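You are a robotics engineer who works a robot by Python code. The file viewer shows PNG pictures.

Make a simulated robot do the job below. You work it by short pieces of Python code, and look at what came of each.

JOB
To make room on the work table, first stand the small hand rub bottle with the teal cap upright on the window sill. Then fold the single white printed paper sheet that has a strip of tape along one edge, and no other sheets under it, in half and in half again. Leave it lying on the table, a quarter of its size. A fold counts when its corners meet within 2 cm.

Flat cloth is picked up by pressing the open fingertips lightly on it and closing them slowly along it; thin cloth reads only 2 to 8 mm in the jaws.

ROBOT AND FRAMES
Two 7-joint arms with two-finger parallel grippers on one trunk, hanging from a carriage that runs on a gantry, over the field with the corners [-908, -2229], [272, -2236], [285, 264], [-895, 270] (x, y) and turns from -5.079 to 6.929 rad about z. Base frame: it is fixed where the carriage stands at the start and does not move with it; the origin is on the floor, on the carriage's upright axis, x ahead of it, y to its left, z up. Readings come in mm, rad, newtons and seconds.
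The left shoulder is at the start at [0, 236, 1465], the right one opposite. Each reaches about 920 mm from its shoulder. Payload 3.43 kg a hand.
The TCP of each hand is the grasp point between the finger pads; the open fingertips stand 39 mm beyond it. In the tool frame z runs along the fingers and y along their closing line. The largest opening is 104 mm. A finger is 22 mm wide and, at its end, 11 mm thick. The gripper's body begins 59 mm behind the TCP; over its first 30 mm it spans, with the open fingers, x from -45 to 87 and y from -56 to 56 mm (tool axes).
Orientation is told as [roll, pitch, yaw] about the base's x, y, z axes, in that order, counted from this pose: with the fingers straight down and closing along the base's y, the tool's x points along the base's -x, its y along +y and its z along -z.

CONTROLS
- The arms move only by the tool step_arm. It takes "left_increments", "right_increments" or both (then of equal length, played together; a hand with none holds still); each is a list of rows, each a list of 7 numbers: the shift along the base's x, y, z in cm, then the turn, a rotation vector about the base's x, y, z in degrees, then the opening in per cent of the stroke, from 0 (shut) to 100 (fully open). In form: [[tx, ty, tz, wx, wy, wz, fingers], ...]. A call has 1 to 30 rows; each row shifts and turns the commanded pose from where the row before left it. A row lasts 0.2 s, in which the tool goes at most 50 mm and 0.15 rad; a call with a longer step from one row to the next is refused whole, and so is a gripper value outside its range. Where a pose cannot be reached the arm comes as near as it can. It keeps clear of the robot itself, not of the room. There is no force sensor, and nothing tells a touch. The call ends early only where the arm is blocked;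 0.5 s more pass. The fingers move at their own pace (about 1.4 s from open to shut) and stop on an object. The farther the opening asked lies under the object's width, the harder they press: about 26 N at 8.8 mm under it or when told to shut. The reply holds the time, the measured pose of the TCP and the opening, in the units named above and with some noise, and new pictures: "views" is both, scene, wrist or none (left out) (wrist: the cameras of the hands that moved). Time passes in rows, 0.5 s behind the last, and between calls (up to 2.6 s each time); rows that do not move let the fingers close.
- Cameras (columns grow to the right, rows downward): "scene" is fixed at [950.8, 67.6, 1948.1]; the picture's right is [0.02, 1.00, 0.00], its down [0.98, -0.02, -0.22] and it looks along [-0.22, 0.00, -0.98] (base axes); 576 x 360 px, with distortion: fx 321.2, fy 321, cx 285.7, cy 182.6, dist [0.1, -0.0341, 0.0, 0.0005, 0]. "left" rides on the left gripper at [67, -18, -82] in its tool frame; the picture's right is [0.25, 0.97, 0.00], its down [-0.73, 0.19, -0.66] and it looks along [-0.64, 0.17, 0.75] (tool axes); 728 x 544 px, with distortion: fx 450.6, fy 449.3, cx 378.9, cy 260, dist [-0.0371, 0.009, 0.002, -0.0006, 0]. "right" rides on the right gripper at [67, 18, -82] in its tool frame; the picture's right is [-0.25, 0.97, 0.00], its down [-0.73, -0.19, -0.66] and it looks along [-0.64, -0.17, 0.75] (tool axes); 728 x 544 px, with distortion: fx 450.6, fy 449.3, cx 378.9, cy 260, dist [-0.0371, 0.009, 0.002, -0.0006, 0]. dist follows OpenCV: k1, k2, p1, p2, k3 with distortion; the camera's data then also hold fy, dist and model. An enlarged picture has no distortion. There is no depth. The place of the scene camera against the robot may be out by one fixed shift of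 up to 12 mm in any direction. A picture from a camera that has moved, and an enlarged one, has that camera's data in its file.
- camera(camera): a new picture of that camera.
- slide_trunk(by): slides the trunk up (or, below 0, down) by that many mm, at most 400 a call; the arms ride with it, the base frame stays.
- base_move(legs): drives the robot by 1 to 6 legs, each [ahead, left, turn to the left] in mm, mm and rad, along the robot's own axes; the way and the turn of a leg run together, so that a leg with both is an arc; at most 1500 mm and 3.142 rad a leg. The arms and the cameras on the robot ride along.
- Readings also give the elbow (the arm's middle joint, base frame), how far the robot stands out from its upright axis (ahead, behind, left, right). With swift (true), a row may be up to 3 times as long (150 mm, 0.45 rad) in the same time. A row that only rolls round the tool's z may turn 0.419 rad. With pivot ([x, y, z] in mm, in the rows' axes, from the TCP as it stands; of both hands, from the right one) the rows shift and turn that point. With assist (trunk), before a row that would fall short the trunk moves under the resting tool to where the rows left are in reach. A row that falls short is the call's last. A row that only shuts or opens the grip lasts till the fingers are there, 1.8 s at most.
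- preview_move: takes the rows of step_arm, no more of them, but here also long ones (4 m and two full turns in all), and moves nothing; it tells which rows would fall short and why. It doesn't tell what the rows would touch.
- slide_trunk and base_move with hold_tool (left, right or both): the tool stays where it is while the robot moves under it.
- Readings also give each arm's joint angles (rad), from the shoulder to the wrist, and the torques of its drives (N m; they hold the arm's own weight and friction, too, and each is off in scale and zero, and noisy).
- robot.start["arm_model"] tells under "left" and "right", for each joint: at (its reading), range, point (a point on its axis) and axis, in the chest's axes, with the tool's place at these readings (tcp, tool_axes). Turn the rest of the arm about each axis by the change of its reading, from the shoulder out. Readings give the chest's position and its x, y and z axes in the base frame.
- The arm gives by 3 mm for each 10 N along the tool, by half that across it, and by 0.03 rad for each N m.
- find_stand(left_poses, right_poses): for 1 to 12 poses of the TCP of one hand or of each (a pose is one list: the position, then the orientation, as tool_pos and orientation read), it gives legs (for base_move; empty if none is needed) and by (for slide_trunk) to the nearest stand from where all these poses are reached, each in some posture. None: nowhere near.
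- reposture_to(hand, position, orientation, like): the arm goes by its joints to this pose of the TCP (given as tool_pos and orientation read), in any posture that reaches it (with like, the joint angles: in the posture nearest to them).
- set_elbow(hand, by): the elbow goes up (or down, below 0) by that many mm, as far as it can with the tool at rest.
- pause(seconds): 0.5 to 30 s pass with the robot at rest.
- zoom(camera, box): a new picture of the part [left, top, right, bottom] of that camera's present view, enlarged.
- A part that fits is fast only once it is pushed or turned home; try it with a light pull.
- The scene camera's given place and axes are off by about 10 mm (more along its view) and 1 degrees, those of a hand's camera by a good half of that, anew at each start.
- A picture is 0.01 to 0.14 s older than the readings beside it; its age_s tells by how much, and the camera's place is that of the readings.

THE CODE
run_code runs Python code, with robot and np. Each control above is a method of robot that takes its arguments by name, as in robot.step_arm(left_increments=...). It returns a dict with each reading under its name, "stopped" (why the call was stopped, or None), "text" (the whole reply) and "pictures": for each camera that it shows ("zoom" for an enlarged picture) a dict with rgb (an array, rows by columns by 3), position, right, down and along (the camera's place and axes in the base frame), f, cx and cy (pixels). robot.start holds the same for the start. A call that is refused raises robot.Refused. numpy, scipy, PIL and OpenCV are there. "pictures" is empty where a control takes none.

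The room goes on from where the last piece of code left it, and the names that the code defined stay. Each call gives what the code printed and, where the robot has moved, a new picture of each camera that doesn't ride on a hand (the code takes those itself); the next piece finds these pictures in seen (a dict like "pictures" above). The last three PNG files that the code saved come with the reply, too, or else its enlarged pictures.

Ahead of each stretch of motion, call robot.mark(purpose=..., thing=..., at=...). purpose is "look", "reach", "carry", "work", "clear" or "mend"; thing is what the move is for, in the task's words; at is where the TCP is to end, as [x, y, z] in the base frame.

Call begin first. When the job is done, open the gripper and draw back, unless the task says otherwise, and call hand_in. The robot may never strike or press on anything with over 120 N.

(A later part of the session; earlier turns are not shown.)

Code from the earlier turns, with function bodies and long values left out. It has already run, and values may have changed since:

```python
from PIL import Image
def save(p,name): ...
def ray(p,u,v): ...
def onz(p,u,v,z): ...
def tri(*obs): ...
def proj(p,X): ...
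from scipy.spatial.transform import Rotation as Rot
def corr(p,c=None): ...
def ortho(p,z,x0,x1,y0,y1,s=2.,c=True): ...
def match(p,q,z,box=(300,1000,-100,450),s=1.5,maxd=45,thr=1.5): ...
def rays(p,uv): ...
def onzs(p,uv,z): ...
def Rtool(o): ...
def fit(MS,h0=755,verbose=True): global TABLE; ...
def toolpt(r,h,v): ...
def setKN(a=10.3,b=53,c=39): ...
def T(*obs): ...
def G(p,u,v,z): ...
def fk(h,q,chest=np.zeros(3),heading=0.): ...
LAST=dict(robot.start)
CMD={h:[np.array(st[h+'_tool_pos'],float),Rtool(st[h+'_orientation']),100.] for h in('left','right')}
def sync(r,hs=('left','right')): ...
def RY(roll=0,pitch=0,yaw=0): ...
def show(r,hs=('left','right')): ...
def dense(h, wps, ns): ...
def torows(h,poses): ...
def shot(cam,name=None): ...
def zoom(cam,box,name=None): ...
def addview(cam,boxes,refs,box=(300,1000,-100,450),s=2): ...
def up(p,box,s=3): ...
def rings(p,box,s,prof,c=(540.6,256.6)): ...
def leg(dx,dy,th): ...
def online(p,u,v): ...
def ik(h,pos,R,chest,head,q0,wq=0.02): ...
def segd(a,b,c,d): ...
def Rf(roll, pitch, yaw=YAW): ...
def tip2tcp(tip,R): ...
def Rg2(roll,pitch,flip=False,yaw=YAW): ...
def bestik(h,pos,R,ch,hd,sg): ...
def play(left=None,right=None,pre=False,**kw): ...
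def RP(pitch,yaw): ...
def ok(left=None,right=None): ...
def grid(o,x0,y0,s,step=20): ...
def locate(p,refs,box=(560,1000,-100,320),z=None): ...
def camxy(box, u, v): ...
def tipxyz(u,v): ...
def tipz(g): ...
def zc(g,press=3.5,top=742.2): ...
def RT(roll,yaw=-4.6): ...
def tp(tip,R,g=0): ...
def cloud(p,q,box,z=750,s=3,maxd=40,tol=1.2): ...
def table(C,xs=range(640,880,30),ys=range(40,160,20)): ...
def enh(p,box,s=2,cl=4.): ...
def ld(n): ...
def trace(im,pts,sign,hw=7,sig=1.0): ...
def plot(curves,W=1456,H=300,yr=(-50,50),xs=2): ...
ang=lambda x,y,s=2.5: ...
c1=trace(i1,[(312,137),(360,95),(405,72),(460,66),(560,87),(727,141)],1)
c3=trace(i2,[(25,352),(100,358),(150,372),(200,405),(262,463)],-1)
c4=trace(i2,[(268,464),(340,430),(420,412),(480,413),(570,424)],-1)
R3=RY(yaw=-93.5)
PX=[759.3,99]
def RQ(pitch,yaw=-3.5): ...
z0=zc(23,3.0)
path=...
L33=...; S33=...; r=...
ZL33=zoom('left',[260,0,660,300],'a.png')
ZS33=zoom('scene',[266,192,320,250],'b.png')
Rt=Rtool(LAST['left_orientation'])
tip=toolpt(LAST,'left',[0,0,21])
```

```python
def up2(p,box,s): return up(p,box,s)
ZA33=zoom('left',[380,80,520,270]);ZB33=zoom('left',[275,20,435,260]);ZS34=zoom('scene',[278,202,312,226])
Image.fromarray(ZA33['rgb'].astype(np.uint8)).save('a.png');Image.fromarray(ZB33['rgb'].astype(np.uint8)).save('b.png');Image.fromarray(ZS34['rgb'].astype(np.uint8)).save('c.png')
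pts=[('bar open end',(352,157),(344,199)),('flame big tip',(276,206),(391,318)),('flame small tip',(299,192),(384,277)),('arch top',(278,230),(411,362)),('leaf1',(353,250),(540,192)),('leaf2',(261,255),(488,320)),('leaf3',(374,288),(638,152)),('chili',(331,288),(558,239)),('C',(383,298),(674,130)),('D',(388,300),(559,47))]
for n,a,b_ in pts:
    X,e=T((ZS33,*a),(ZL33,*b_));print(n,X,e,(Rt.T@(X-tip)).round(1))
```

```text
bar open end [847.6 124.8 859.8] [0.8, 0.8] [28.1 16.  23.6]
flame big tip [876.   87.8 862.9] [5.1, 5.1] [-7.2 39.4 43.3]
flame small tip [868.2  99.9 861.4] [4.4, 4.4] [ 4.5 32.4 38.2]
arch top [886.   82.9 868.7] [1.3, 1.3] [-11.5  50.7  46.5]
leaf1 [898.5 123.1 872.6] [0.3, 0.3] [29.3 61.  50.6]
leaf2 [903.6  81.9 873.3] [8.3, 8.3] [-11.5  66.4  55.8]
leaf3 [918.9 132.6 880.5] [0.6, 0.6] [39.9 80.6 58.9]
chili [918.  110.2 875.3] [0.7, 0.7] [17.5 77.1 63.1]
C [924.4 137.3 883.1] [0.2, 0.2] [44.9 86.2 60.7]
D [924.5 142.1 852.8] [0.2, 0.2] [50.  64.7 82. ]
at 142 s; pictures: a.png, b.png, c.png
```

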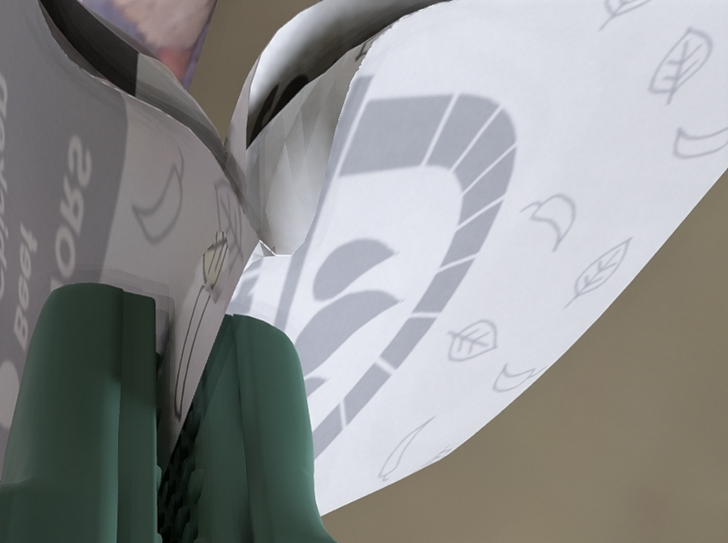

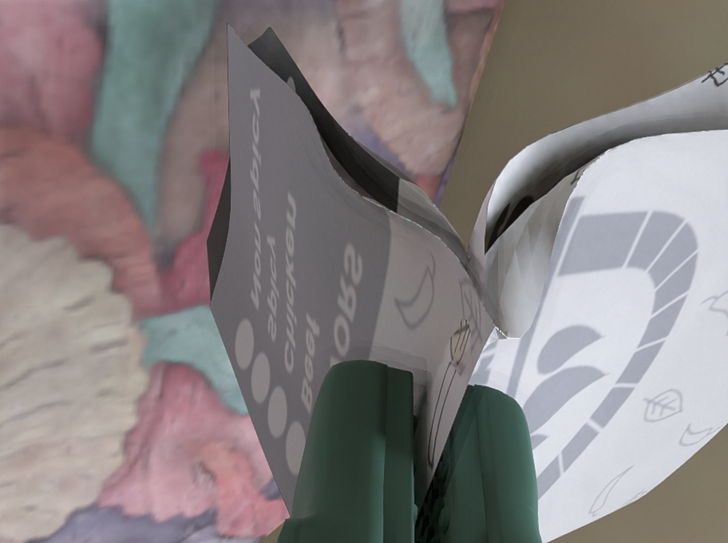

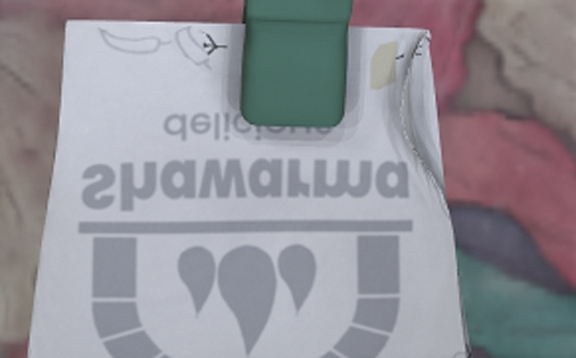

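```python
def prof2(p,pts,side,t_edge,Rt,tip,x0=51,s0=114.5):
    # edge points -> (y,z) in tool axes; the edge's place across the sheet follows from the arc length
    q=corr(p);o=Rt.T@(q['position']-tip);D=rays(q,pts)@Rt
    xs=np.full(len(pts),t_edge(s0)-x0)
    for it in range(20):
        P=o+D*((xs-o[0])/D[:,0])[:,None]
        L=np.r_[0,np.cumsum(np.linalg.norm(np.diff(np.vstack([[0,-21],P[:,1:]]),axis=0),axis=1))][1:]
        xs=.5*xs+.5*(t_edge(s0+side*L)-x0)
    d=np.diff(np.vstack([[0,-21],P[:,1:]]),axis=0)
    for l,pp,dd in zip(L,P,d): print(f'  L{l:6.1f} y{pp[1]:6.1f} z{pp[2]:6.1f} dir{np.degrees(np.arctan2(dd[0],dd[1])):6.1f}')
    return P
te=lambda s:56.5+0.2*s
print('wide inner layer, open edge');prof2(ZL33,[(262,235),(272,195),(285,172),(305,154),(350,136),(400,118),(470,88),(559,47)],1,te,Rt,tip)
print('narrow outer, open edge');prof2(ZL33,[(262,268),(240,236),(200,212),(165,192),(140,150),(120,115),(90,88),(67,62)],-1,te,Rt,tip)
print('wide folded edge');prof2(ZL33,[(316,472),(350,457),(396,434)],1,lambda s:0*s,Rt,tip)
print('narrow folded edge');prof2(ZL33,[(112,452),(85,370),(53,283)],-1,lambda s:0*s,Rt,tip)
```

```text
wide inner layer, open edge
  L  13.3 y  -1.4 z  -7.8 dir  -6.0
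  L  22.9 y  -0.0 z   1.8 dir   8.2
  L  29.6 y   1.9 z   8.2 dir  17.0
  L  36.3 y   5.1 z  14.0 dir  28.3
  L  46.8 y  12.5 z  21.4 dir  45.1
  L  59.1 y  21.6 z  29.8 dir  47.2
  L  80.2 y  36.2 z  45.0 dir  43.9
  L 114.4 y  59.4 z  70.2 dir  42.6
narrow outer, open edge
  L  16.2 y   0.6 z  -4.8 dir   2.0
  L  32.4 y  -1.2 z  11.2 dir  -6.4
  L  45.3 y  -7.2 z  22.8 dir -27.3
  L  57.6 y -13.1 z  33.6 dir -29.0
  L  97.2 y -18.8 z  72.7 dir  -8.2
  L 147.7 y -25.8 z 122.7 dir  -8.0
  L 197.6 y -38.2 z 171.1 dir -14.3
  L 270.3 y -53.4 z 242.1 dir -12.1
wide folded edge
  L  79.8 y  40.9 z  47.4 dir  30.9
  L  93.8 y  51.6 z  56.6 dir  49.4
  L 116.0 y  67.9 z  71.6 dir  47.3
narrow folded edge
  L  62.0 y -11.8 z  39.9 dir -10.9
  L  94.9 y -22.0 z  71.2 dir -18.1
  L 139.0 y -36.7 z 112.8 dir -19.5
at 142 s; pictures: none, as the robot has not moved
```

```python
def RQ2(pitch,psi,yaw=-3.5): return Rot.from_euler('z',yaw,degrees=True).as_matrix()@Rot.from_euler('y',-pitch,degrees=True).as_matrix()@RY(yaw=psi)
robot.mark(purpose='mend',thing='taped paper sheet',at=[835,95,890])
path=dense('left',[tp([848,95,880],RQ2(57,-90))],[3])
pc=path[-1][0]
for d in np.cumsum([12,18,20,20,20,20,20,20,18,12]): path.append((pc,RQ2(57,-90-d),0))
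if ok(left=path):
    r=play(left=path)
    L34=shot('left','l.png');S34=zoom('scene',[250,150,356,256],'b.png')
```

```text
every row is in reach
t 145.2 stopped None base [270.9, 75.1, -0.513] chest [269.7, 75.4, 1267.4]
left [828.8, 98.6, 891.8] [-56.8   0.2  86.7] w 3.1 elbow [332.4, 312.0, 1007.1] q [-0.06 -0.86  1.    1.53  2.29  0.98 -1.1 ] tau [-0.75, 4.64, 12.94, 12.52, -0.39, -0.6, -0.22]
at 145 s; pictures: scene, l.png, b.png
```

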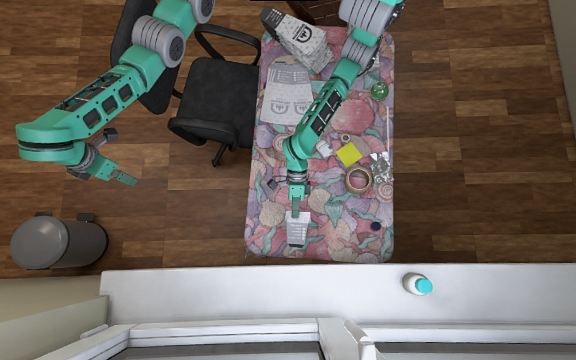

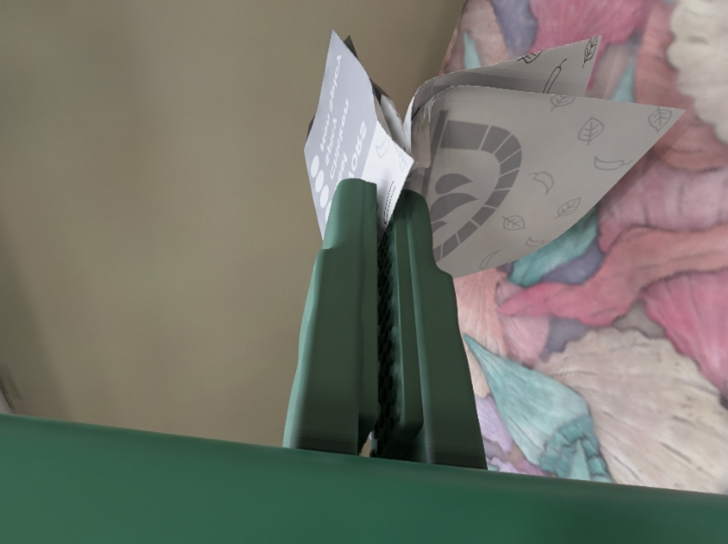

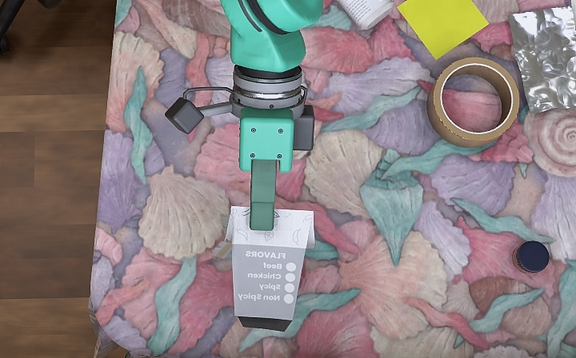

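```python
def corner(p,uv,L,Rt,tip,xt,hz=9):
    # corner that lies L from the bend row (hz beyond the tips), near tool x = xt
    q=corr(p);o=Rt.T@(q['position']-tip);d=rays(q,[uv])[0]@Rt
    ts=np.linspace(40,300,1000);P=o+ts[:,None]*d
    e=np.abs(np.linalg.norm(P-[0,0,hz],axis=1)-np.hypot(L,xt));X=P[len(e)//4+np.argmin(e[len(e)//4:])]
    return X.round(1),round(float(np.degrees(np.arctan2(X[1],X[2]-hz))),1),(tip+Rt@X).round(1)
Rt=Rtool(LAST['left_orientation']);tip=toolpt(LAST,'left',[0,0,21])
for n,uv,L,xt in (('C',(685,108),95,52),('D',(600,36),95,52),('B',(333,30),85,5),('A',(349,35),85,5)): print(n,corner(L34,uv,L,Rt,tip,xt))
path=dense('left',[tp([845,95,858],RQ2(68,-270)),tp([830,96,842],RQ2(68,-270)),tp([790,98,829],RQ2(60,-270)),tp([757,100,800],RQ2(43,-270)),tp([742,101,772],RQ2(22,-270)),tp([738,101,753],RQ2(-2,-270))],[2,2,4,4,4,5])
ok(left=path)
```

```text
C (array([42.9, 95.4, 37.6]), 73.3, array([823. ,  55.5, 780.1]))
D (array([50.8, 72.8, 71.1]), 49.5, array([863. ,  45.3, 780.7]))
B (array([ 23.5, -22.7,  87.6]), -16.1, array([930.6,  69.1, 851.4]))
A (array([ 22.7, -16.2,  89.4]), -11.4, array([928.5,  69.9, 845. ]))
every row is in reach
at 145 s; pictures: scene
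```

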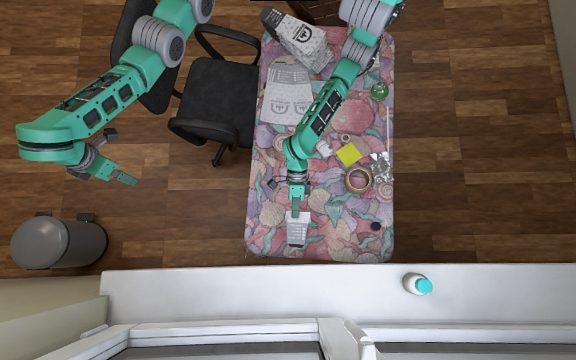

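```python
robot.mark(purpose='mend',thing='taped paper sheet',at=[770,98,836])
path=dense('left',[tp([852,95,856],RQ2(73,-270)),tp([840,96,839],RQ2(75,-270)),tp([812,97,833],RQ2(73,-270)),tp([780,99,822],RQ2(62,-270))],[3,2,3,3])
if ok(left=path):
    r=play(left=path)
    L35=shot('left','l.png');S35=zoom('scene',[250,150,356,256],'b.png')
```

```text
every row is in reach
t 148.0 stopped None base [270.9, 75.1, -0.513] chest [269.6, 75.4, 1267.4]
left [762.3, 102.4, 829.1] [-61.7   0.5  87. ] w 2.1 elbow [296.4, 360.3, 1009.2] q [-0.22 -0.94  0.78  1.63  1.97  0.87 -0.64] tau [-1.23, 2.16, 10.26, 11.63, -0.68, -0.48, -0.11]
at 148 s; pictures: scene, l.png, b.png
```

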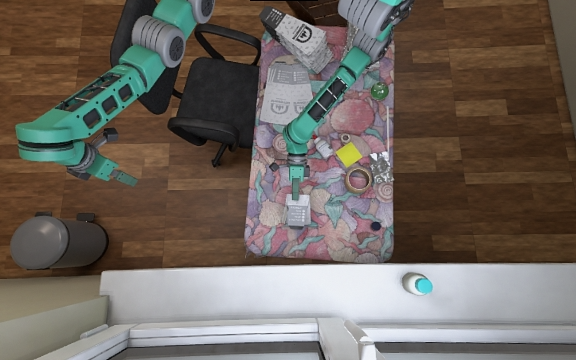

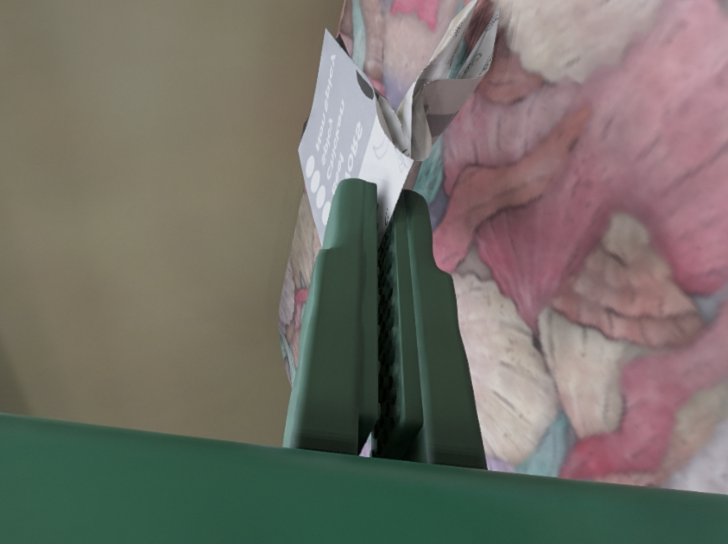

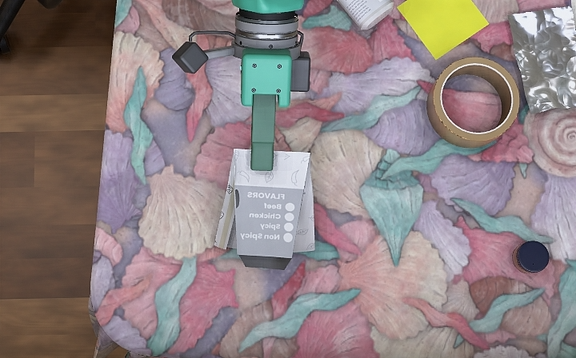

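```python
robot.mark(purpose='mend',thing='taped paper sheet',at=[742,101,773])
path=dense('left',[tp([758,100,798],RQ2(44,-270)),tp([746,101,772],RQ2(24,-270)),tp([743,101,753],RQ2(2,-270))],[3,4,5])
if ok(left=path):
    r=play(left=path)
    L36=shot('left','l.png');S36=zoom('scene',[250,150,356,256],'b.png')
```

```text
every row is in reach
t 150.9 stopped None base [270.9, 75.1, -0.513] chest [270.1, 75.9, 1266.0]
left [744.6, 102.9, 779.6] [-2.  -0.1 86.9] w 3.6 elbow [396.9, 274.0, 1008.9] q [ 0.04 -0.61  1.1   1.15  2.48  1.96 -1.79] tau [-0.22, 4.26, 8.73, 7.19, 0.25, -0.34, -0.27]
at 151 s; pictures: scene, l.png, b.png
```

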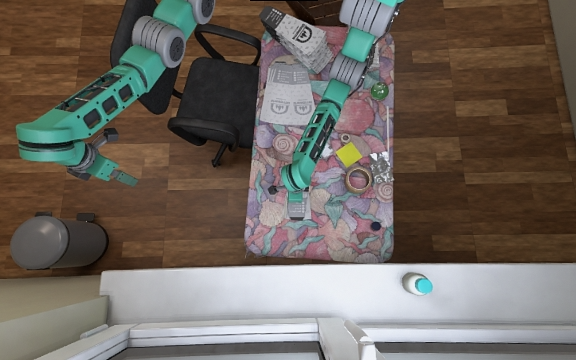

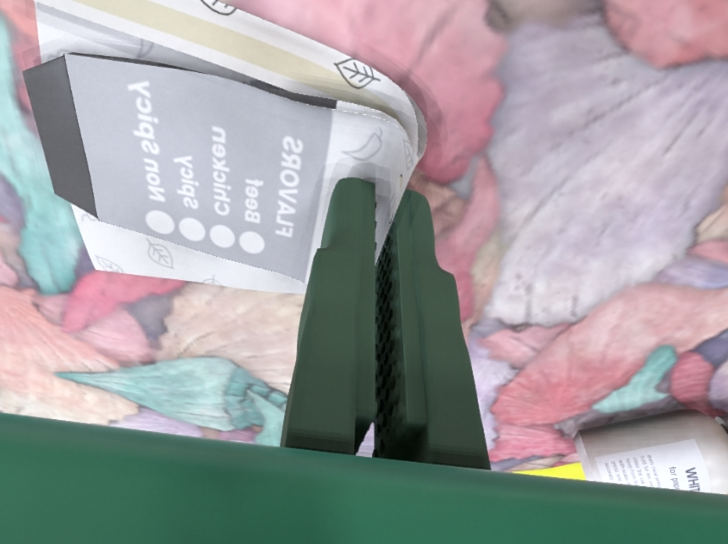

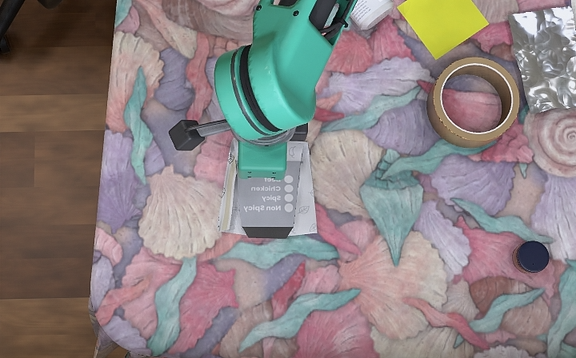

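```python
robot.mark(purpose='mend',thing='taped paper sheet',at=[765,100,870])
path=dense('left',[tp([746,101,785],RQ2(12,-270)),tp([770,100,830],RQ2(32,-270)),tp([785,100,850],RQ2(45,-270))],[3,3,2])
if ok(left=path):
    r=play(left=path)
    L37=shot('left','l.png');S37=zoom('scene',[250,150,356,256],'b.png');ZL37=zoom('left',[140,0,540,300],'a.png')
```

```text
every row is in reach
t 153.2 stopped None base [270.9, 75.1, -0.513] chest [269.8, 75.7, 1265.9]
left [770.1, 102.3, 865.5] [-44.9   0.1  86.6] w 2.2 elbow [310.8, 333.0, 1007.6] q [-0.12 -0.93  0.94  1.68  2.35  1.22 -1.24] tau [-1.29, 3.26, 11.41, 13.2, -0.54, -0.48, -0.09]
at 153 s; pictures: scene, l.png, b.png, a.png
```

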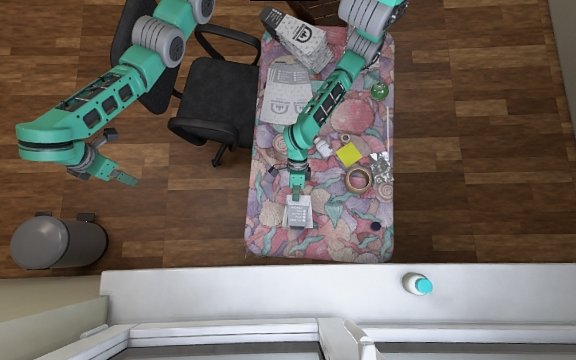

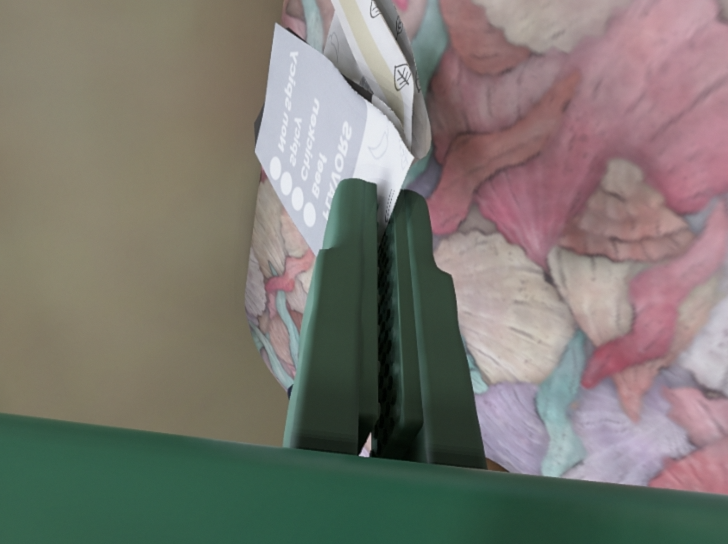

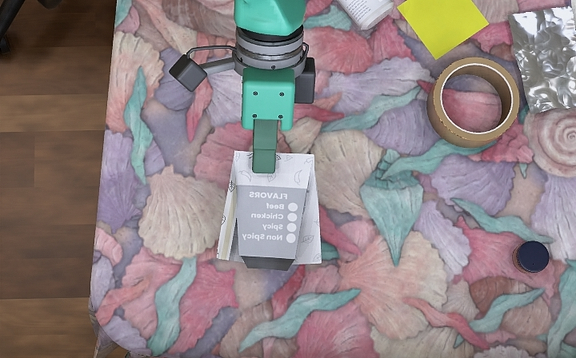

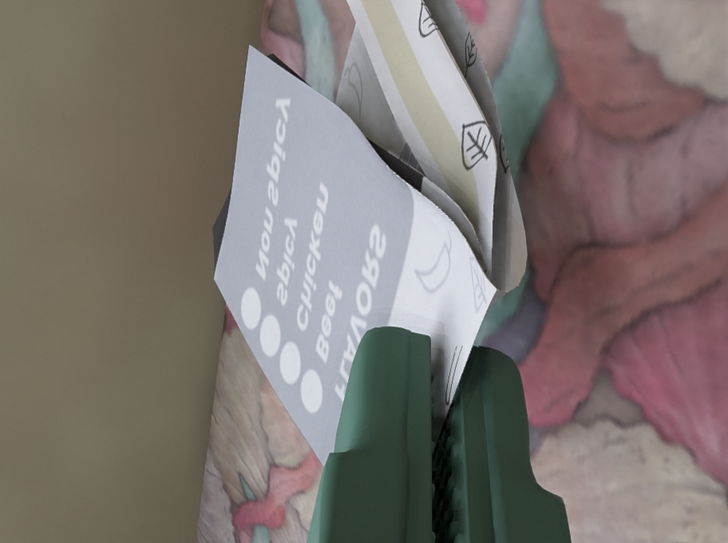

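```python
Rt=Rtool(LAST['left_orientation']);tip=toolpt(LAST,'left',[0,0,21])
ZS37=zoom('scene',[270,188,322,236],'b.png');ZL38=zoom('left',[290,0,470,180],'a.png')
for n,a,b_ in (('B',(233,256),(275,23)),('M',(295,259),(255,152)),('ridge open end',(234,151),(413,158))):
    X,e=T((S37,*a),(L37,*b_));t=Rt.T@(X-tip);print(n,X,e,t.round(1),np.degrees(np.arctan2(t[1],t[2]-14)).round(1))
print('wide inner, flap outer edge');prof2(ZL37,[(494,262),(496,190),(494,143),(470,88),(440,30),(425,0)],1,te,Rt,tip)
print('wide outer, open edge');prof2(ZL37,[(500,291),(523,280),(526,240),(510,160),(495,95),(475,40),(455,0)],1,te,Rt,tip)
```

```text
B [870.3  71.8 825.7] [3.3, 3.3] [ 24.5 -44.   79.1] -34.0
M [876.  131.6 826.9] [0.1, 0.1] [-35.5 -46.4  79.7] -35.2
ridge open end [768.9  72.9 862.3] [0.5, 0.5] [ 29.4   1.9 -18.3] 176.6
wide inner, flap outer edge
  L   8.1 y   2.1 z -13.2 dir  14.9
  L  23.6 y   2.3 z   2.3 dir   1.0
  L  35.2 y   2.0 z  13.9 dir  -1.5
  L  49.3 y  -1.9 z  27.4 dir -16.4
  L  66.0 y  -7.5 z  43.2 dir -19.6
  L  75.6 y -10.7 z  52.3 dir -18.9
wide outer, open edge
  L   3.6 y   2.8 z -18.7 dir  49.8
  L   7.6 y   5.7 z -16.0 dir  47.3
  L  15.7 y   6.3 z  -7.9 dir   4.2
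  L  33.3 y   4.3 z   9.6 dir  -6.5
  L  50.4 y   2.0 z  26.5 dir  -7.6
  L  66.7 y  -1.5 z  42.5 dir -12.5
  L  79.7 y  -5.4 z  54.9 dir -17.5
at 153 s; pictures: b.png, a.png
```

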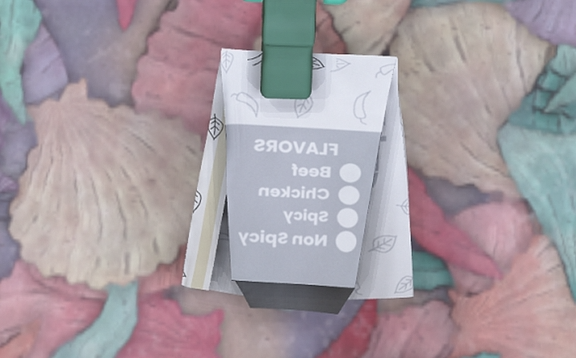

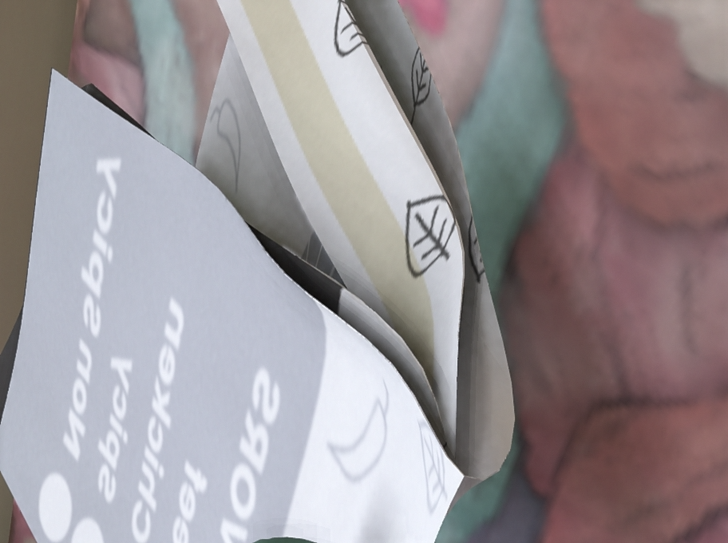

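```python
robot.mark(purpose='work',thing='taped paper sheet',at=[730,100,775])
path=dense('left',[tp([832,100,872],RQ2(60,-270))],[3])
pc=path[-1][0]
for d in np.cumsum([12,18,20,20,20,20,20,20,18,12]): path.append((pc,RQ2(60,-270+d),0))
sv=list(CMD['left']);CMD['left']=list(path[-1])
path+=dense('left',[tp([826,100,844],RQ2(62,-90)),tp([790,100,820],RQ2(60,-90))],[2,4]);CMD['left']=sv
if ok(left=path):
    r=play(left=path)
    L38=shot('left','l.png');S38=zoom('scene',[250,150,356,256],'b.png')
```

```text
every row is in reach
t 157.5 stopped None base [270.9, 75.1, -0.513] chest [270.0, 75.6, 1265.9]
left [770.7, 103.9, 829.8] [ 60.3  -0.5 -93.4] w 2.2 elbow [293.1, 355.4, 973.3] q [-0.18 -0.68  0.36  1.89  2.1   0.92  2.31] tau [-0.67, 2.34, 9.86, 12.21, -0.43, -0.43, -0.24]
at 158 s; pictures: scene, l.png, b.png
```

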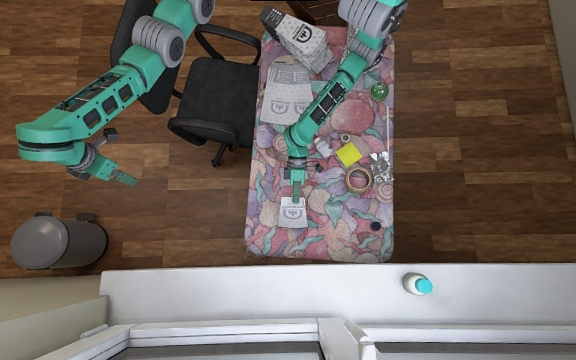

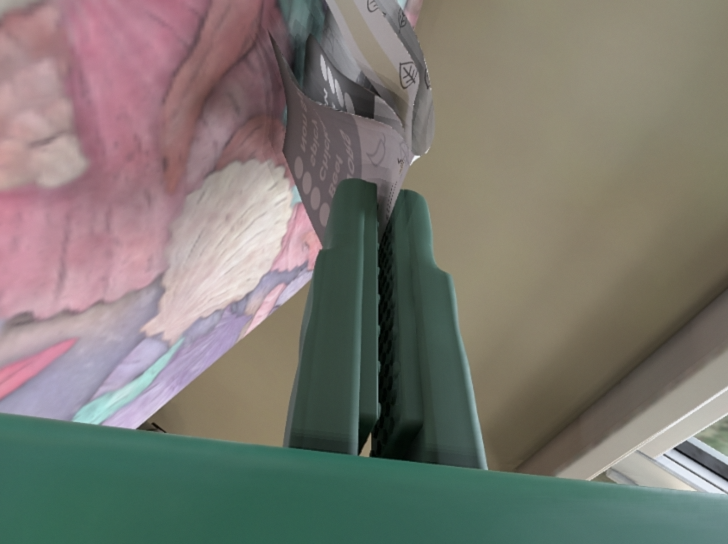

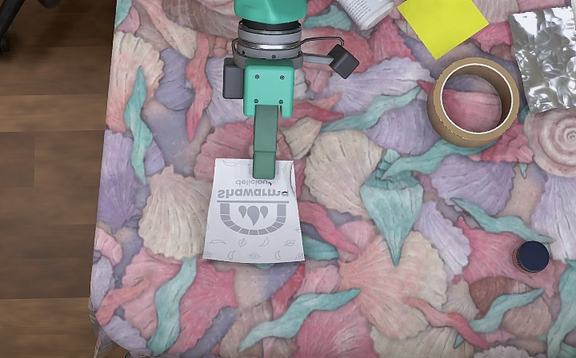

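```python
path=dense('left',[tp([762,100,792],RQ2(53,-90)),tp([746,100,768],RQ2(44,-90)),tp([742,100,757],RQ2(37,-90))],[3,3,3])
if ok(left=path):
    r=play(left=path)
    L39=shot('left','l.png');S39=zoom('scene',[250,150,356,256],'b.png')
```

```text
every row is in reach
t 159.8 stopped None base [270.9, 75.1, -0.513] chest [269.9, 75.7, 1265.9]
left [729.3, 102.7, 774.8] [ 37.2  -0.4 -93.4] w 2.8 elbow [302.2, 347.0, 974.5] q [-0.16 -0.68  0.43  1.84  2.39  1.26  1.93] tau [-0.46, 1.97, 8.07, 10.89, -0.11, -0.14, -0.17]
at 160 s; pictures: scene, l.png, b.png
```

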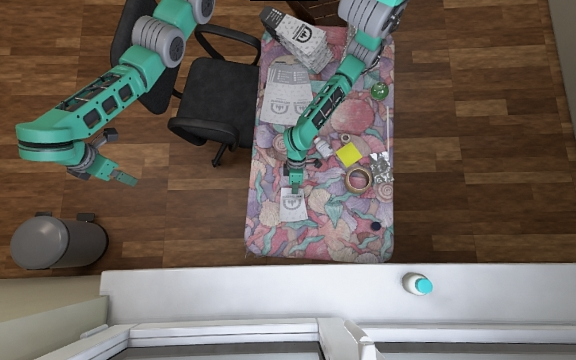

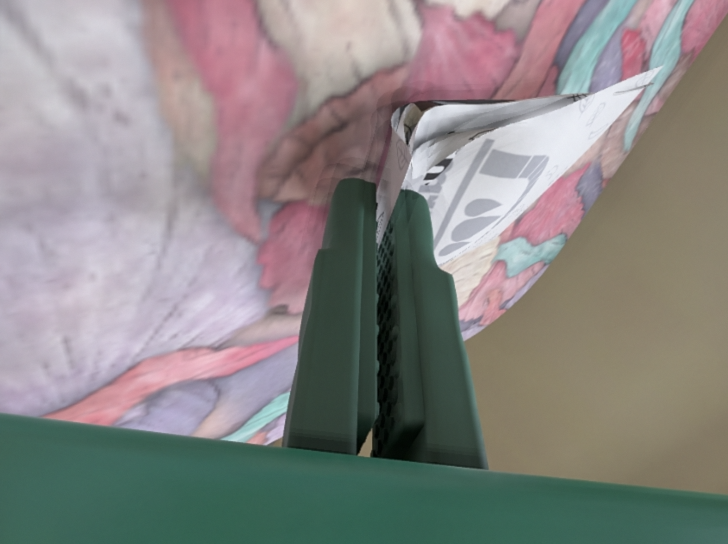

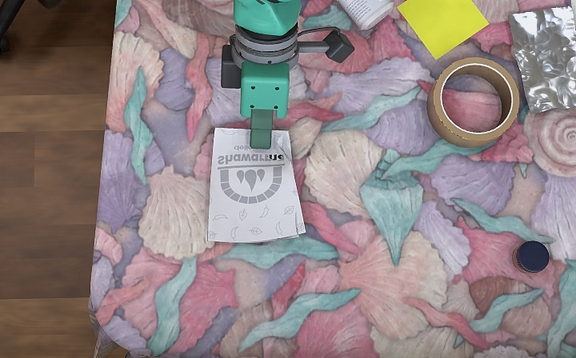

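```python
print('C',T((S39,299,237),(L39,660,67)),'D',T((S39,306,233),(L39,590,97)))
path=dense('left',[tp([739,100,772],RQ2(50,-90)),tp([737,100,778],RQ2(62,-90))],[2,2])
if ok(left=path):
    r=play(left=path)
    L40=shot('left','l.png');S40=zoom('scene',[270,182,322,230],'b.png');ZL40=zoom('left',[340,0,640,225],'a.png')
```

```text
C (array([848.9, 142.6, 769.4]), [2.5, 2.5]) D (array([840. , 138.7, 757.8]), [10.4, 10.4])
every row is in reach
t 160.9 stopped None base [270.9, 75.1, -0.513] chest [269.7, 75.8, 1265.9]
left [717.5, 103.8, 787.0] [ 62.1  -0.8 -93.5] w 2.5 elbow [285.8, 392.6, 983.7] q [-0.34 -0.73  0.26  1.88  1.85  0.94  2.64] tau [-0.45, 1.0, 7.61, 11.63, -0.74, -0.35, -0.22]
at 161 s; pictures: scene, l.png, b.png, a.png
```

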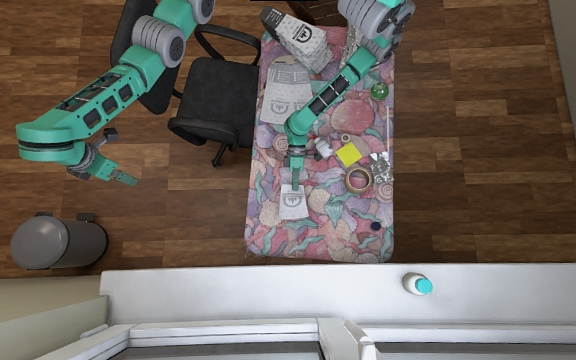

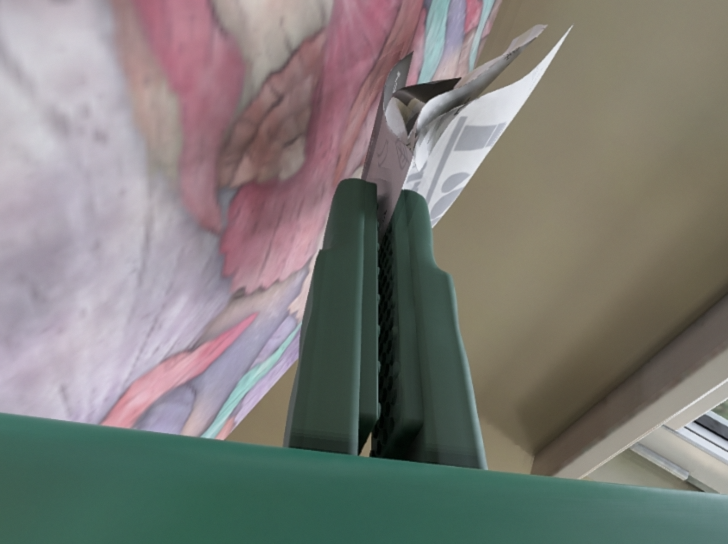

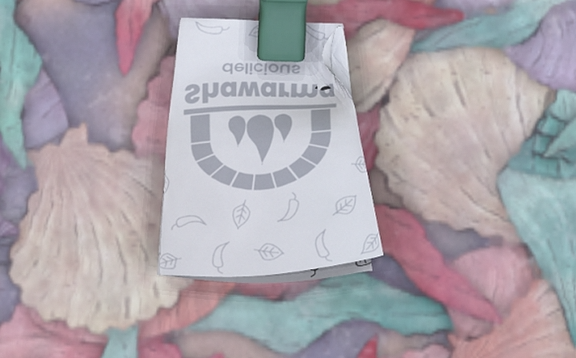

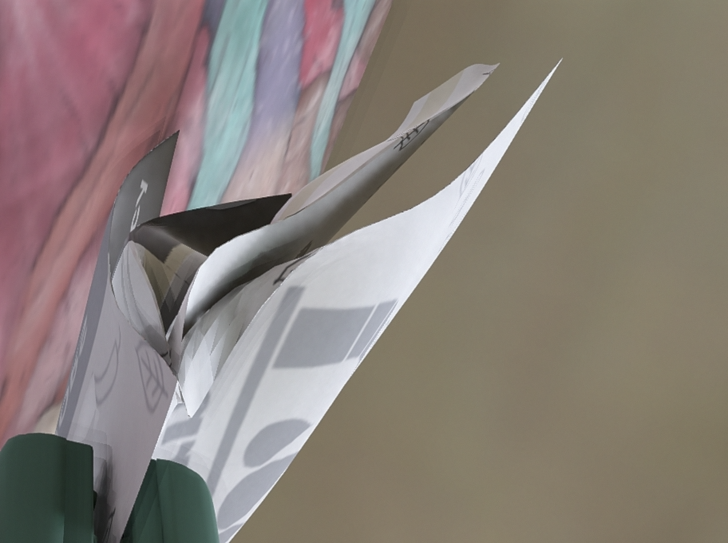

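```python
Rt=Rtool(LAST['left_orientation']);tip=toolpt(LAST,'left',[0,0,21]);print(tip)
for n,a,b_ in (('C',(383,256),(562,59)),('D',(372,271),(498,64)),('bar end',(336,106),(296,288)),('ridge open end',(344,23),(176,375))):
    X,e=T((S40,*a),(ZL40,*b_));t=Rt.T@(X-tip);print(n,X,e,t.round(1),np.degrees(np.arctan2(t[1],t[2]-14)).round(1))
for n,uv,L,xt in (('B',(179,131),82,5),('A',(291,194),82,5)): print(n,corner(ZL40,uv,L,Rt,tip,xt,hz=14))
Z=zoom('left',[350,40,490,200],'a.png')
Image.fromarray(up(L39,(340,50,680,280),3)).save('b.png')
Image.fromarray(up(L38,(250,0,470,240),3)).save('c.png')
```

```text
[736.01739325 102.52746454 777.1772305 ]
C [838.4 147.7 798.4] [0.4, 0.4] [51.  65.9 77.6] 46.0
D [844.4 142.7 788.8] [0.5, 0.5] [46.6 60.3 87.7] 39.3
bar end [763.1 128.5 786.6] [0.7, 0.7] [27.4 20.6 17.9] 79.3
ridge open end [722.  134.1 787.1] [0.6, 0.6] [ 30.5   1.7 -18.9] 177.0
B (array([21.2, 12. , 92.6]), 8.7, array([824.6, 117.9, 744.2]))
A (array([17.5, 34. , 86.6]), 25.1, array([829.3, 114.2, 766.5]))
at 161 s; pictures: a.png, b.png, c.png
```

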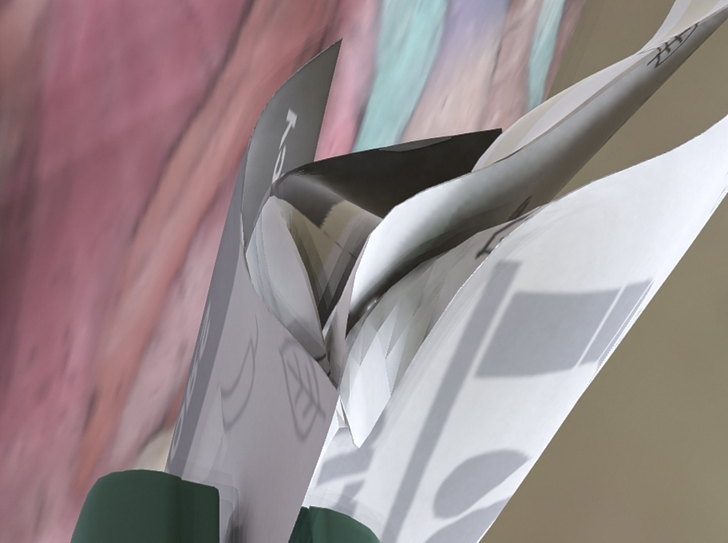

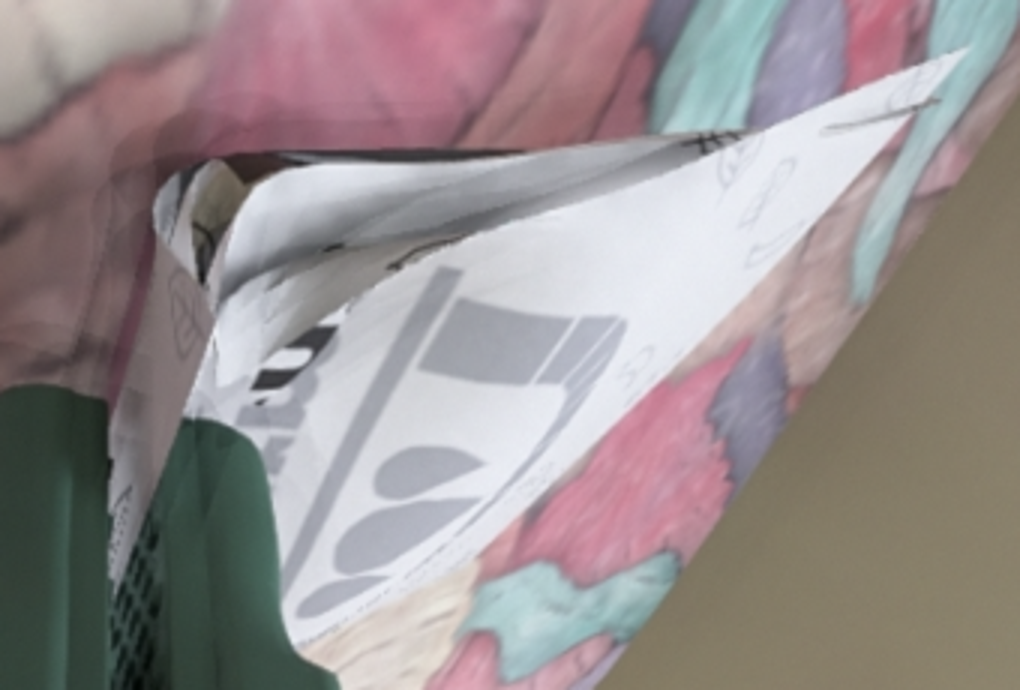

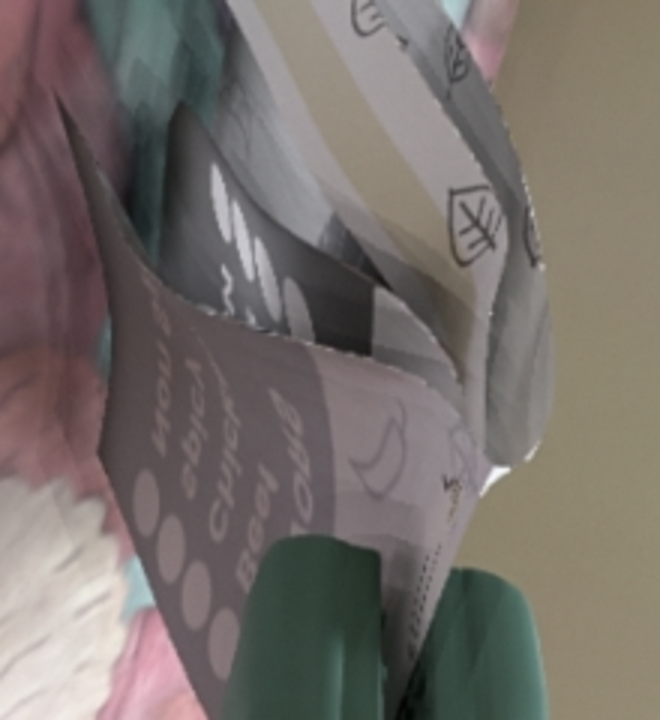

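```python
robot.mark(purpose='mend',thing='taped paper sheet',at=[765,100,830])
path=dense('left',[tp([765,100,825],RQ2(62,-90)),tp([848,98,874],RQ2(64,-90))],[2,3])
pc=path[-1][0]
for d in np.cumsum([12,18,20,20,20,20,20,20,18,12]): path.append((pc,RQ2(64,-90-d),0))
if ok(left=path):
    r=play(left=path)
    L41=shot('left','l.png');S41=zoom('scene',[250,150,356,256],'b.png')
```

```text
every row is in reach
t 164.4 stopped None base [270.9, 75.1, -0.513] chest [269.9, 75.9, 1271.2]
left [828.6, 101.3, 883.2] [-63.8   0.1  86.7] w 2.9 elbow [323.2, 322.9, 993.0] q [-0.08 -0.78  0.79  1.61  2.17  0.84 -0.92] tau [-0.58, 4.08, 11.39, 12.53, -0.49, -0.67, -0.26]
at 164 s; pictures: scene, l.png, b.png
```

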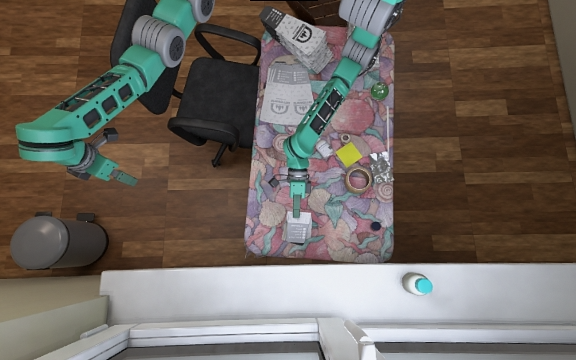

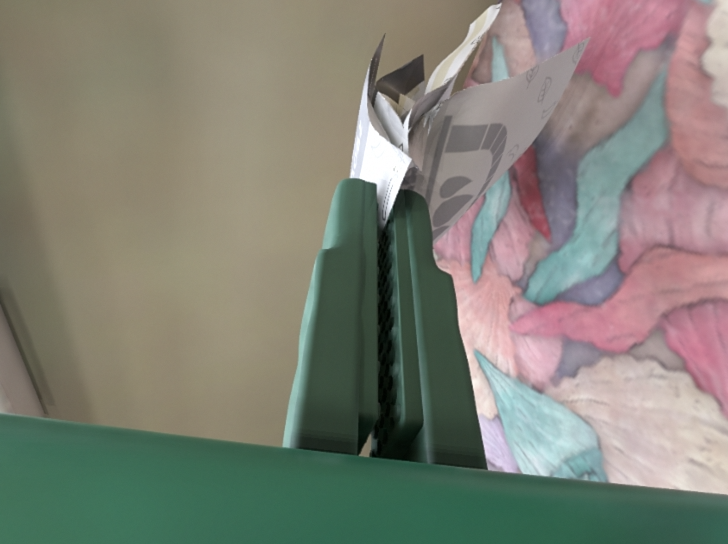

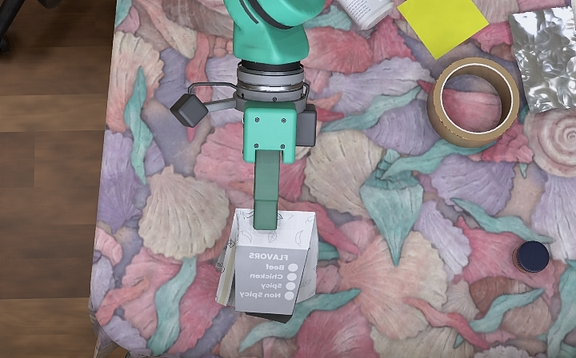

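```python
Rt=Rtool(LAST['left_orientation']);tip=toolpt(LAST,'left',[0,0,21]);print(tip)
ZL41=zoom('left',[330,0,620,240],'a.png');ZS41=zoom('scene',[270,205,322,250],'b.png')
for n,uv,L,xt in (('C',(589,39),95,52),('D',(501,4),95,52),('B',(384,35),82,8),('A',(423,55),82,8)): print(n,corner(L41,uv,L,Rt,tip,xt,hz=14))
print('B',T((S41,235,311),(L41,384,35)),'D',T((S41,216,301),(L41,501,4)))
```

```text
[847.40669931 100.22140211 873.91858374]
C (array([47.1, 74.9, 76.4]), 50.2, array([880.1,  51.1, 773. ]))
D (array([ 46.2,  44.5, 101.2]), 27.0, array([915.8,  50. , 789.3]))
B (array([24.1,  0.3, 92.9]), 0.2, array([929.1,  71.4, 832.6]))
A (array([20.9, 18.1, 91.7]), 13.1, array([920.4,  75. , 817.2]))
B (array([926.4,  69.9, 834.3]), [0.8, 0.8]) D (array([914.4,  49.8, 790.5]), [0.1, 0.1])
at 164 s; pictures: a.png, b.png
```

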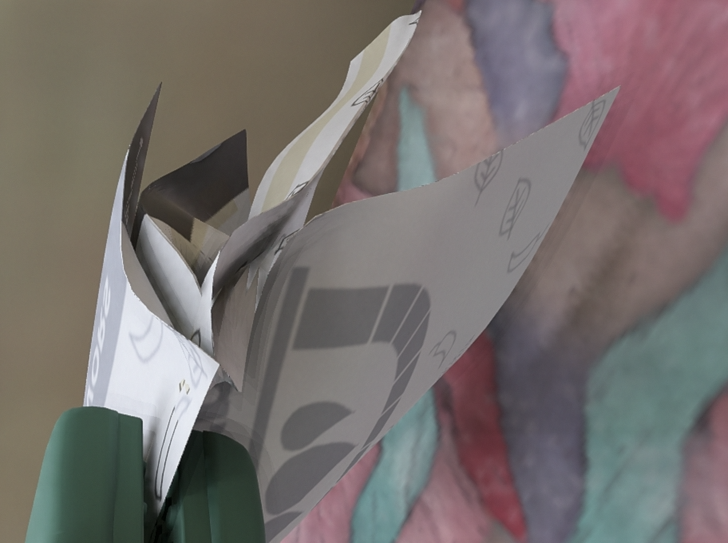

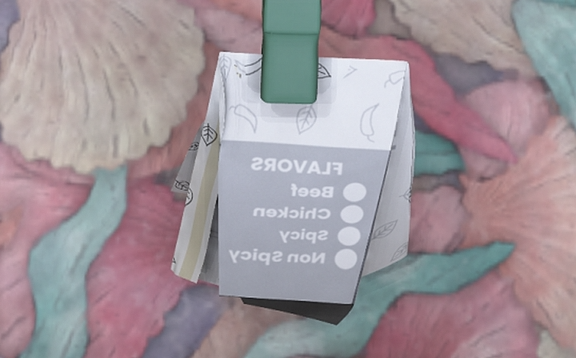

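```python
robot.mark(purpose='mend',thing='taped paper sheet',at=[735,100,780])
path=dense('left',[tp([842,98,846],RQ2(68,-270)),tp([812,99,833],RQ2(68,-270)),tp([778,100,817],RQ2(60,-270)),tp([756,100,794],RQ2(45,-270)),tp([745,100,772],RQ2(30,-270)),tp([742,100,760],RQ2(17,-270))],[2,3,3,3,3,3])
if ok(left=path):
    r=play(left=path)
    L42=shot('left','a.png')
    path=dense('left',[tp([740,100,764],RQ2(36,-270)),tp([738,100,766],RQ2(58,-270))],[3,3])
    if ok(left=path):
        r=play(left=path)
        L43=shot('left','l.png');S43=zoom('scene',[270,182,322,230],'b.png')
```

```text
every row is in reach
t 168.3 stopped None base [270.9, 75.1, -0.513] chest [267.9, 75.9, 1265.7]
left [734.0, 103.6, 781.7] [-17.   -0.1  87.1] w 2.9 elbow [347.2, 300.8, 997.3] q [-0.04 -0.76  0.96  1.44  2.5   1.65 -1.56] tau [-0.37, 4.44, 11.82, 11.05, 0.1, -0.01, -0.22]
every row is in reach
t 169.9 stopped None base [270.9, 75.1, -0.513] chest [268.0, 75.7, 1265.7]
left [719.6, 104.0, 775.2] [-58.    0.2  86.9] w 2.5 elbow [290.9, 380.4, 998.9] q [-0.31 -0.9   0.61  1.66  1.92  0.93 -0.54] tau [-0.89, 0.9, 9.13, 11.83, -0.82, -0.45, -0.21]
at 170 s; pictures: scene, a.png, l.png, b.png
```

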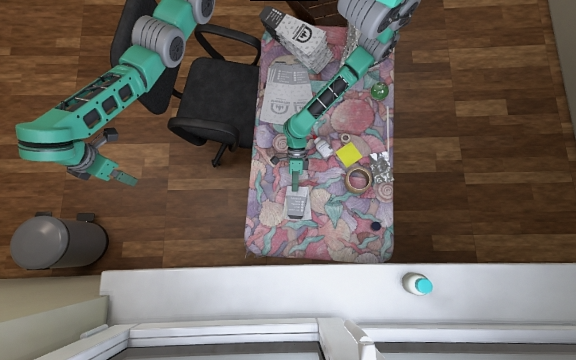

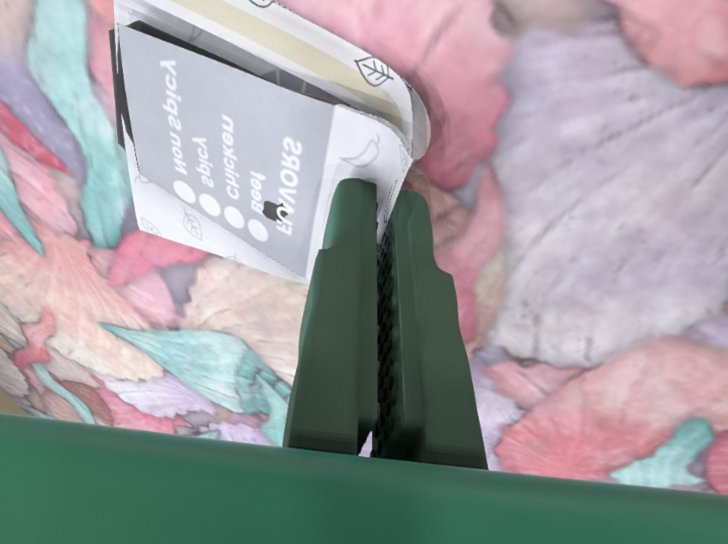

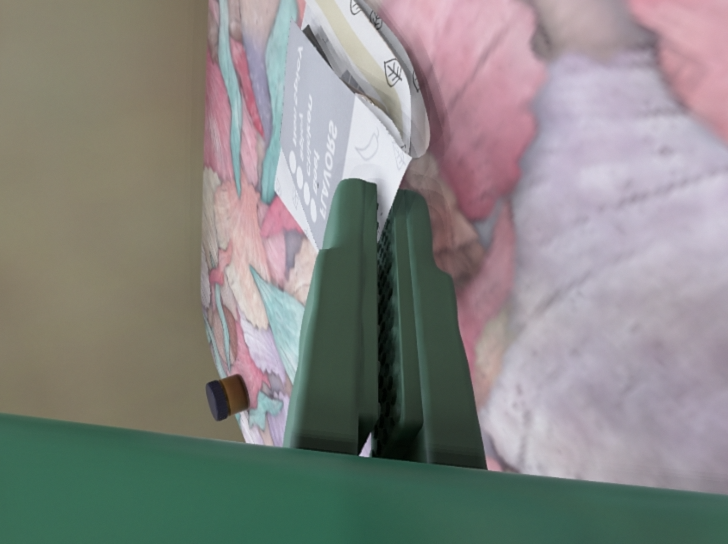

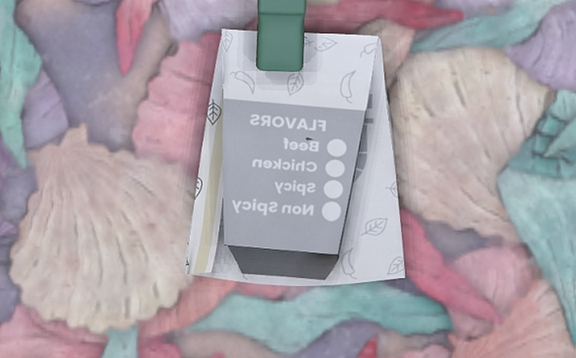

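```python
import json
def ldp(n,cam):
    j=json.load(open('pics/'+n+'.json'));p={k:(np.array(v) if isinstance(v,list) else v) for k,v in j.items()};p['rgb']=ld(n+'.png');p['cam']=cam;return p
P140=ldp('140_zoom','left');P141=ldp('141_zoom','left');print({k:v for k,v in P140.items() if k!='rgb'})
def kinks(p,c,xs2):
    X=np.array([G(p,x/2,np.interp(x/2,*c),740) for x in xs2]);print(np.linalg.norm(np.diff(X,axis=0),axis=1).round(1),X[[0,-1]])
kinks(P140,c1,[918,1058,1235,1415]);kinks(P141,c4,[778,843,910,978,1045]);kinks(P141,c3,[218,280,340])
ZS43=zoom('scene',[278,184,316,224],'b.png');ZL43=zoom('left',[250,0,460,240],'a.png')
Image.fromarray(grid(ortho(ZS43,750,700,870,20,170,s=5),700,20,5,10)).save('o.png')
```

```text
{'position': array([956.4, 116.5, 854.7]), 'right': array([ 0.1774, -0.9841,  0.0017]), 'down': array([-0.7445, -0.133 ,  0.6543]), 'along': array([-0.6437, -0.1174, -0.7562]), 'f': 1208.9, 'cx': 58.0, 'cy': 717.8, 'age_s': 0.024, 'cam': 'left'}
[6.4 8.7 9.6] [[942.8  76.2 740. ]
 [941.4  51.6 740. ]]
[6.1 5.9 6.  6.2] [[762.9  90.  740. ]
 [767.1  66.5 740. ]]
[5.4 5.9] [[772.5 139.1 740. ]
 [768.2 128.8 740. ]]
at 170 s; pictures: b.png, a.png, o.png
```

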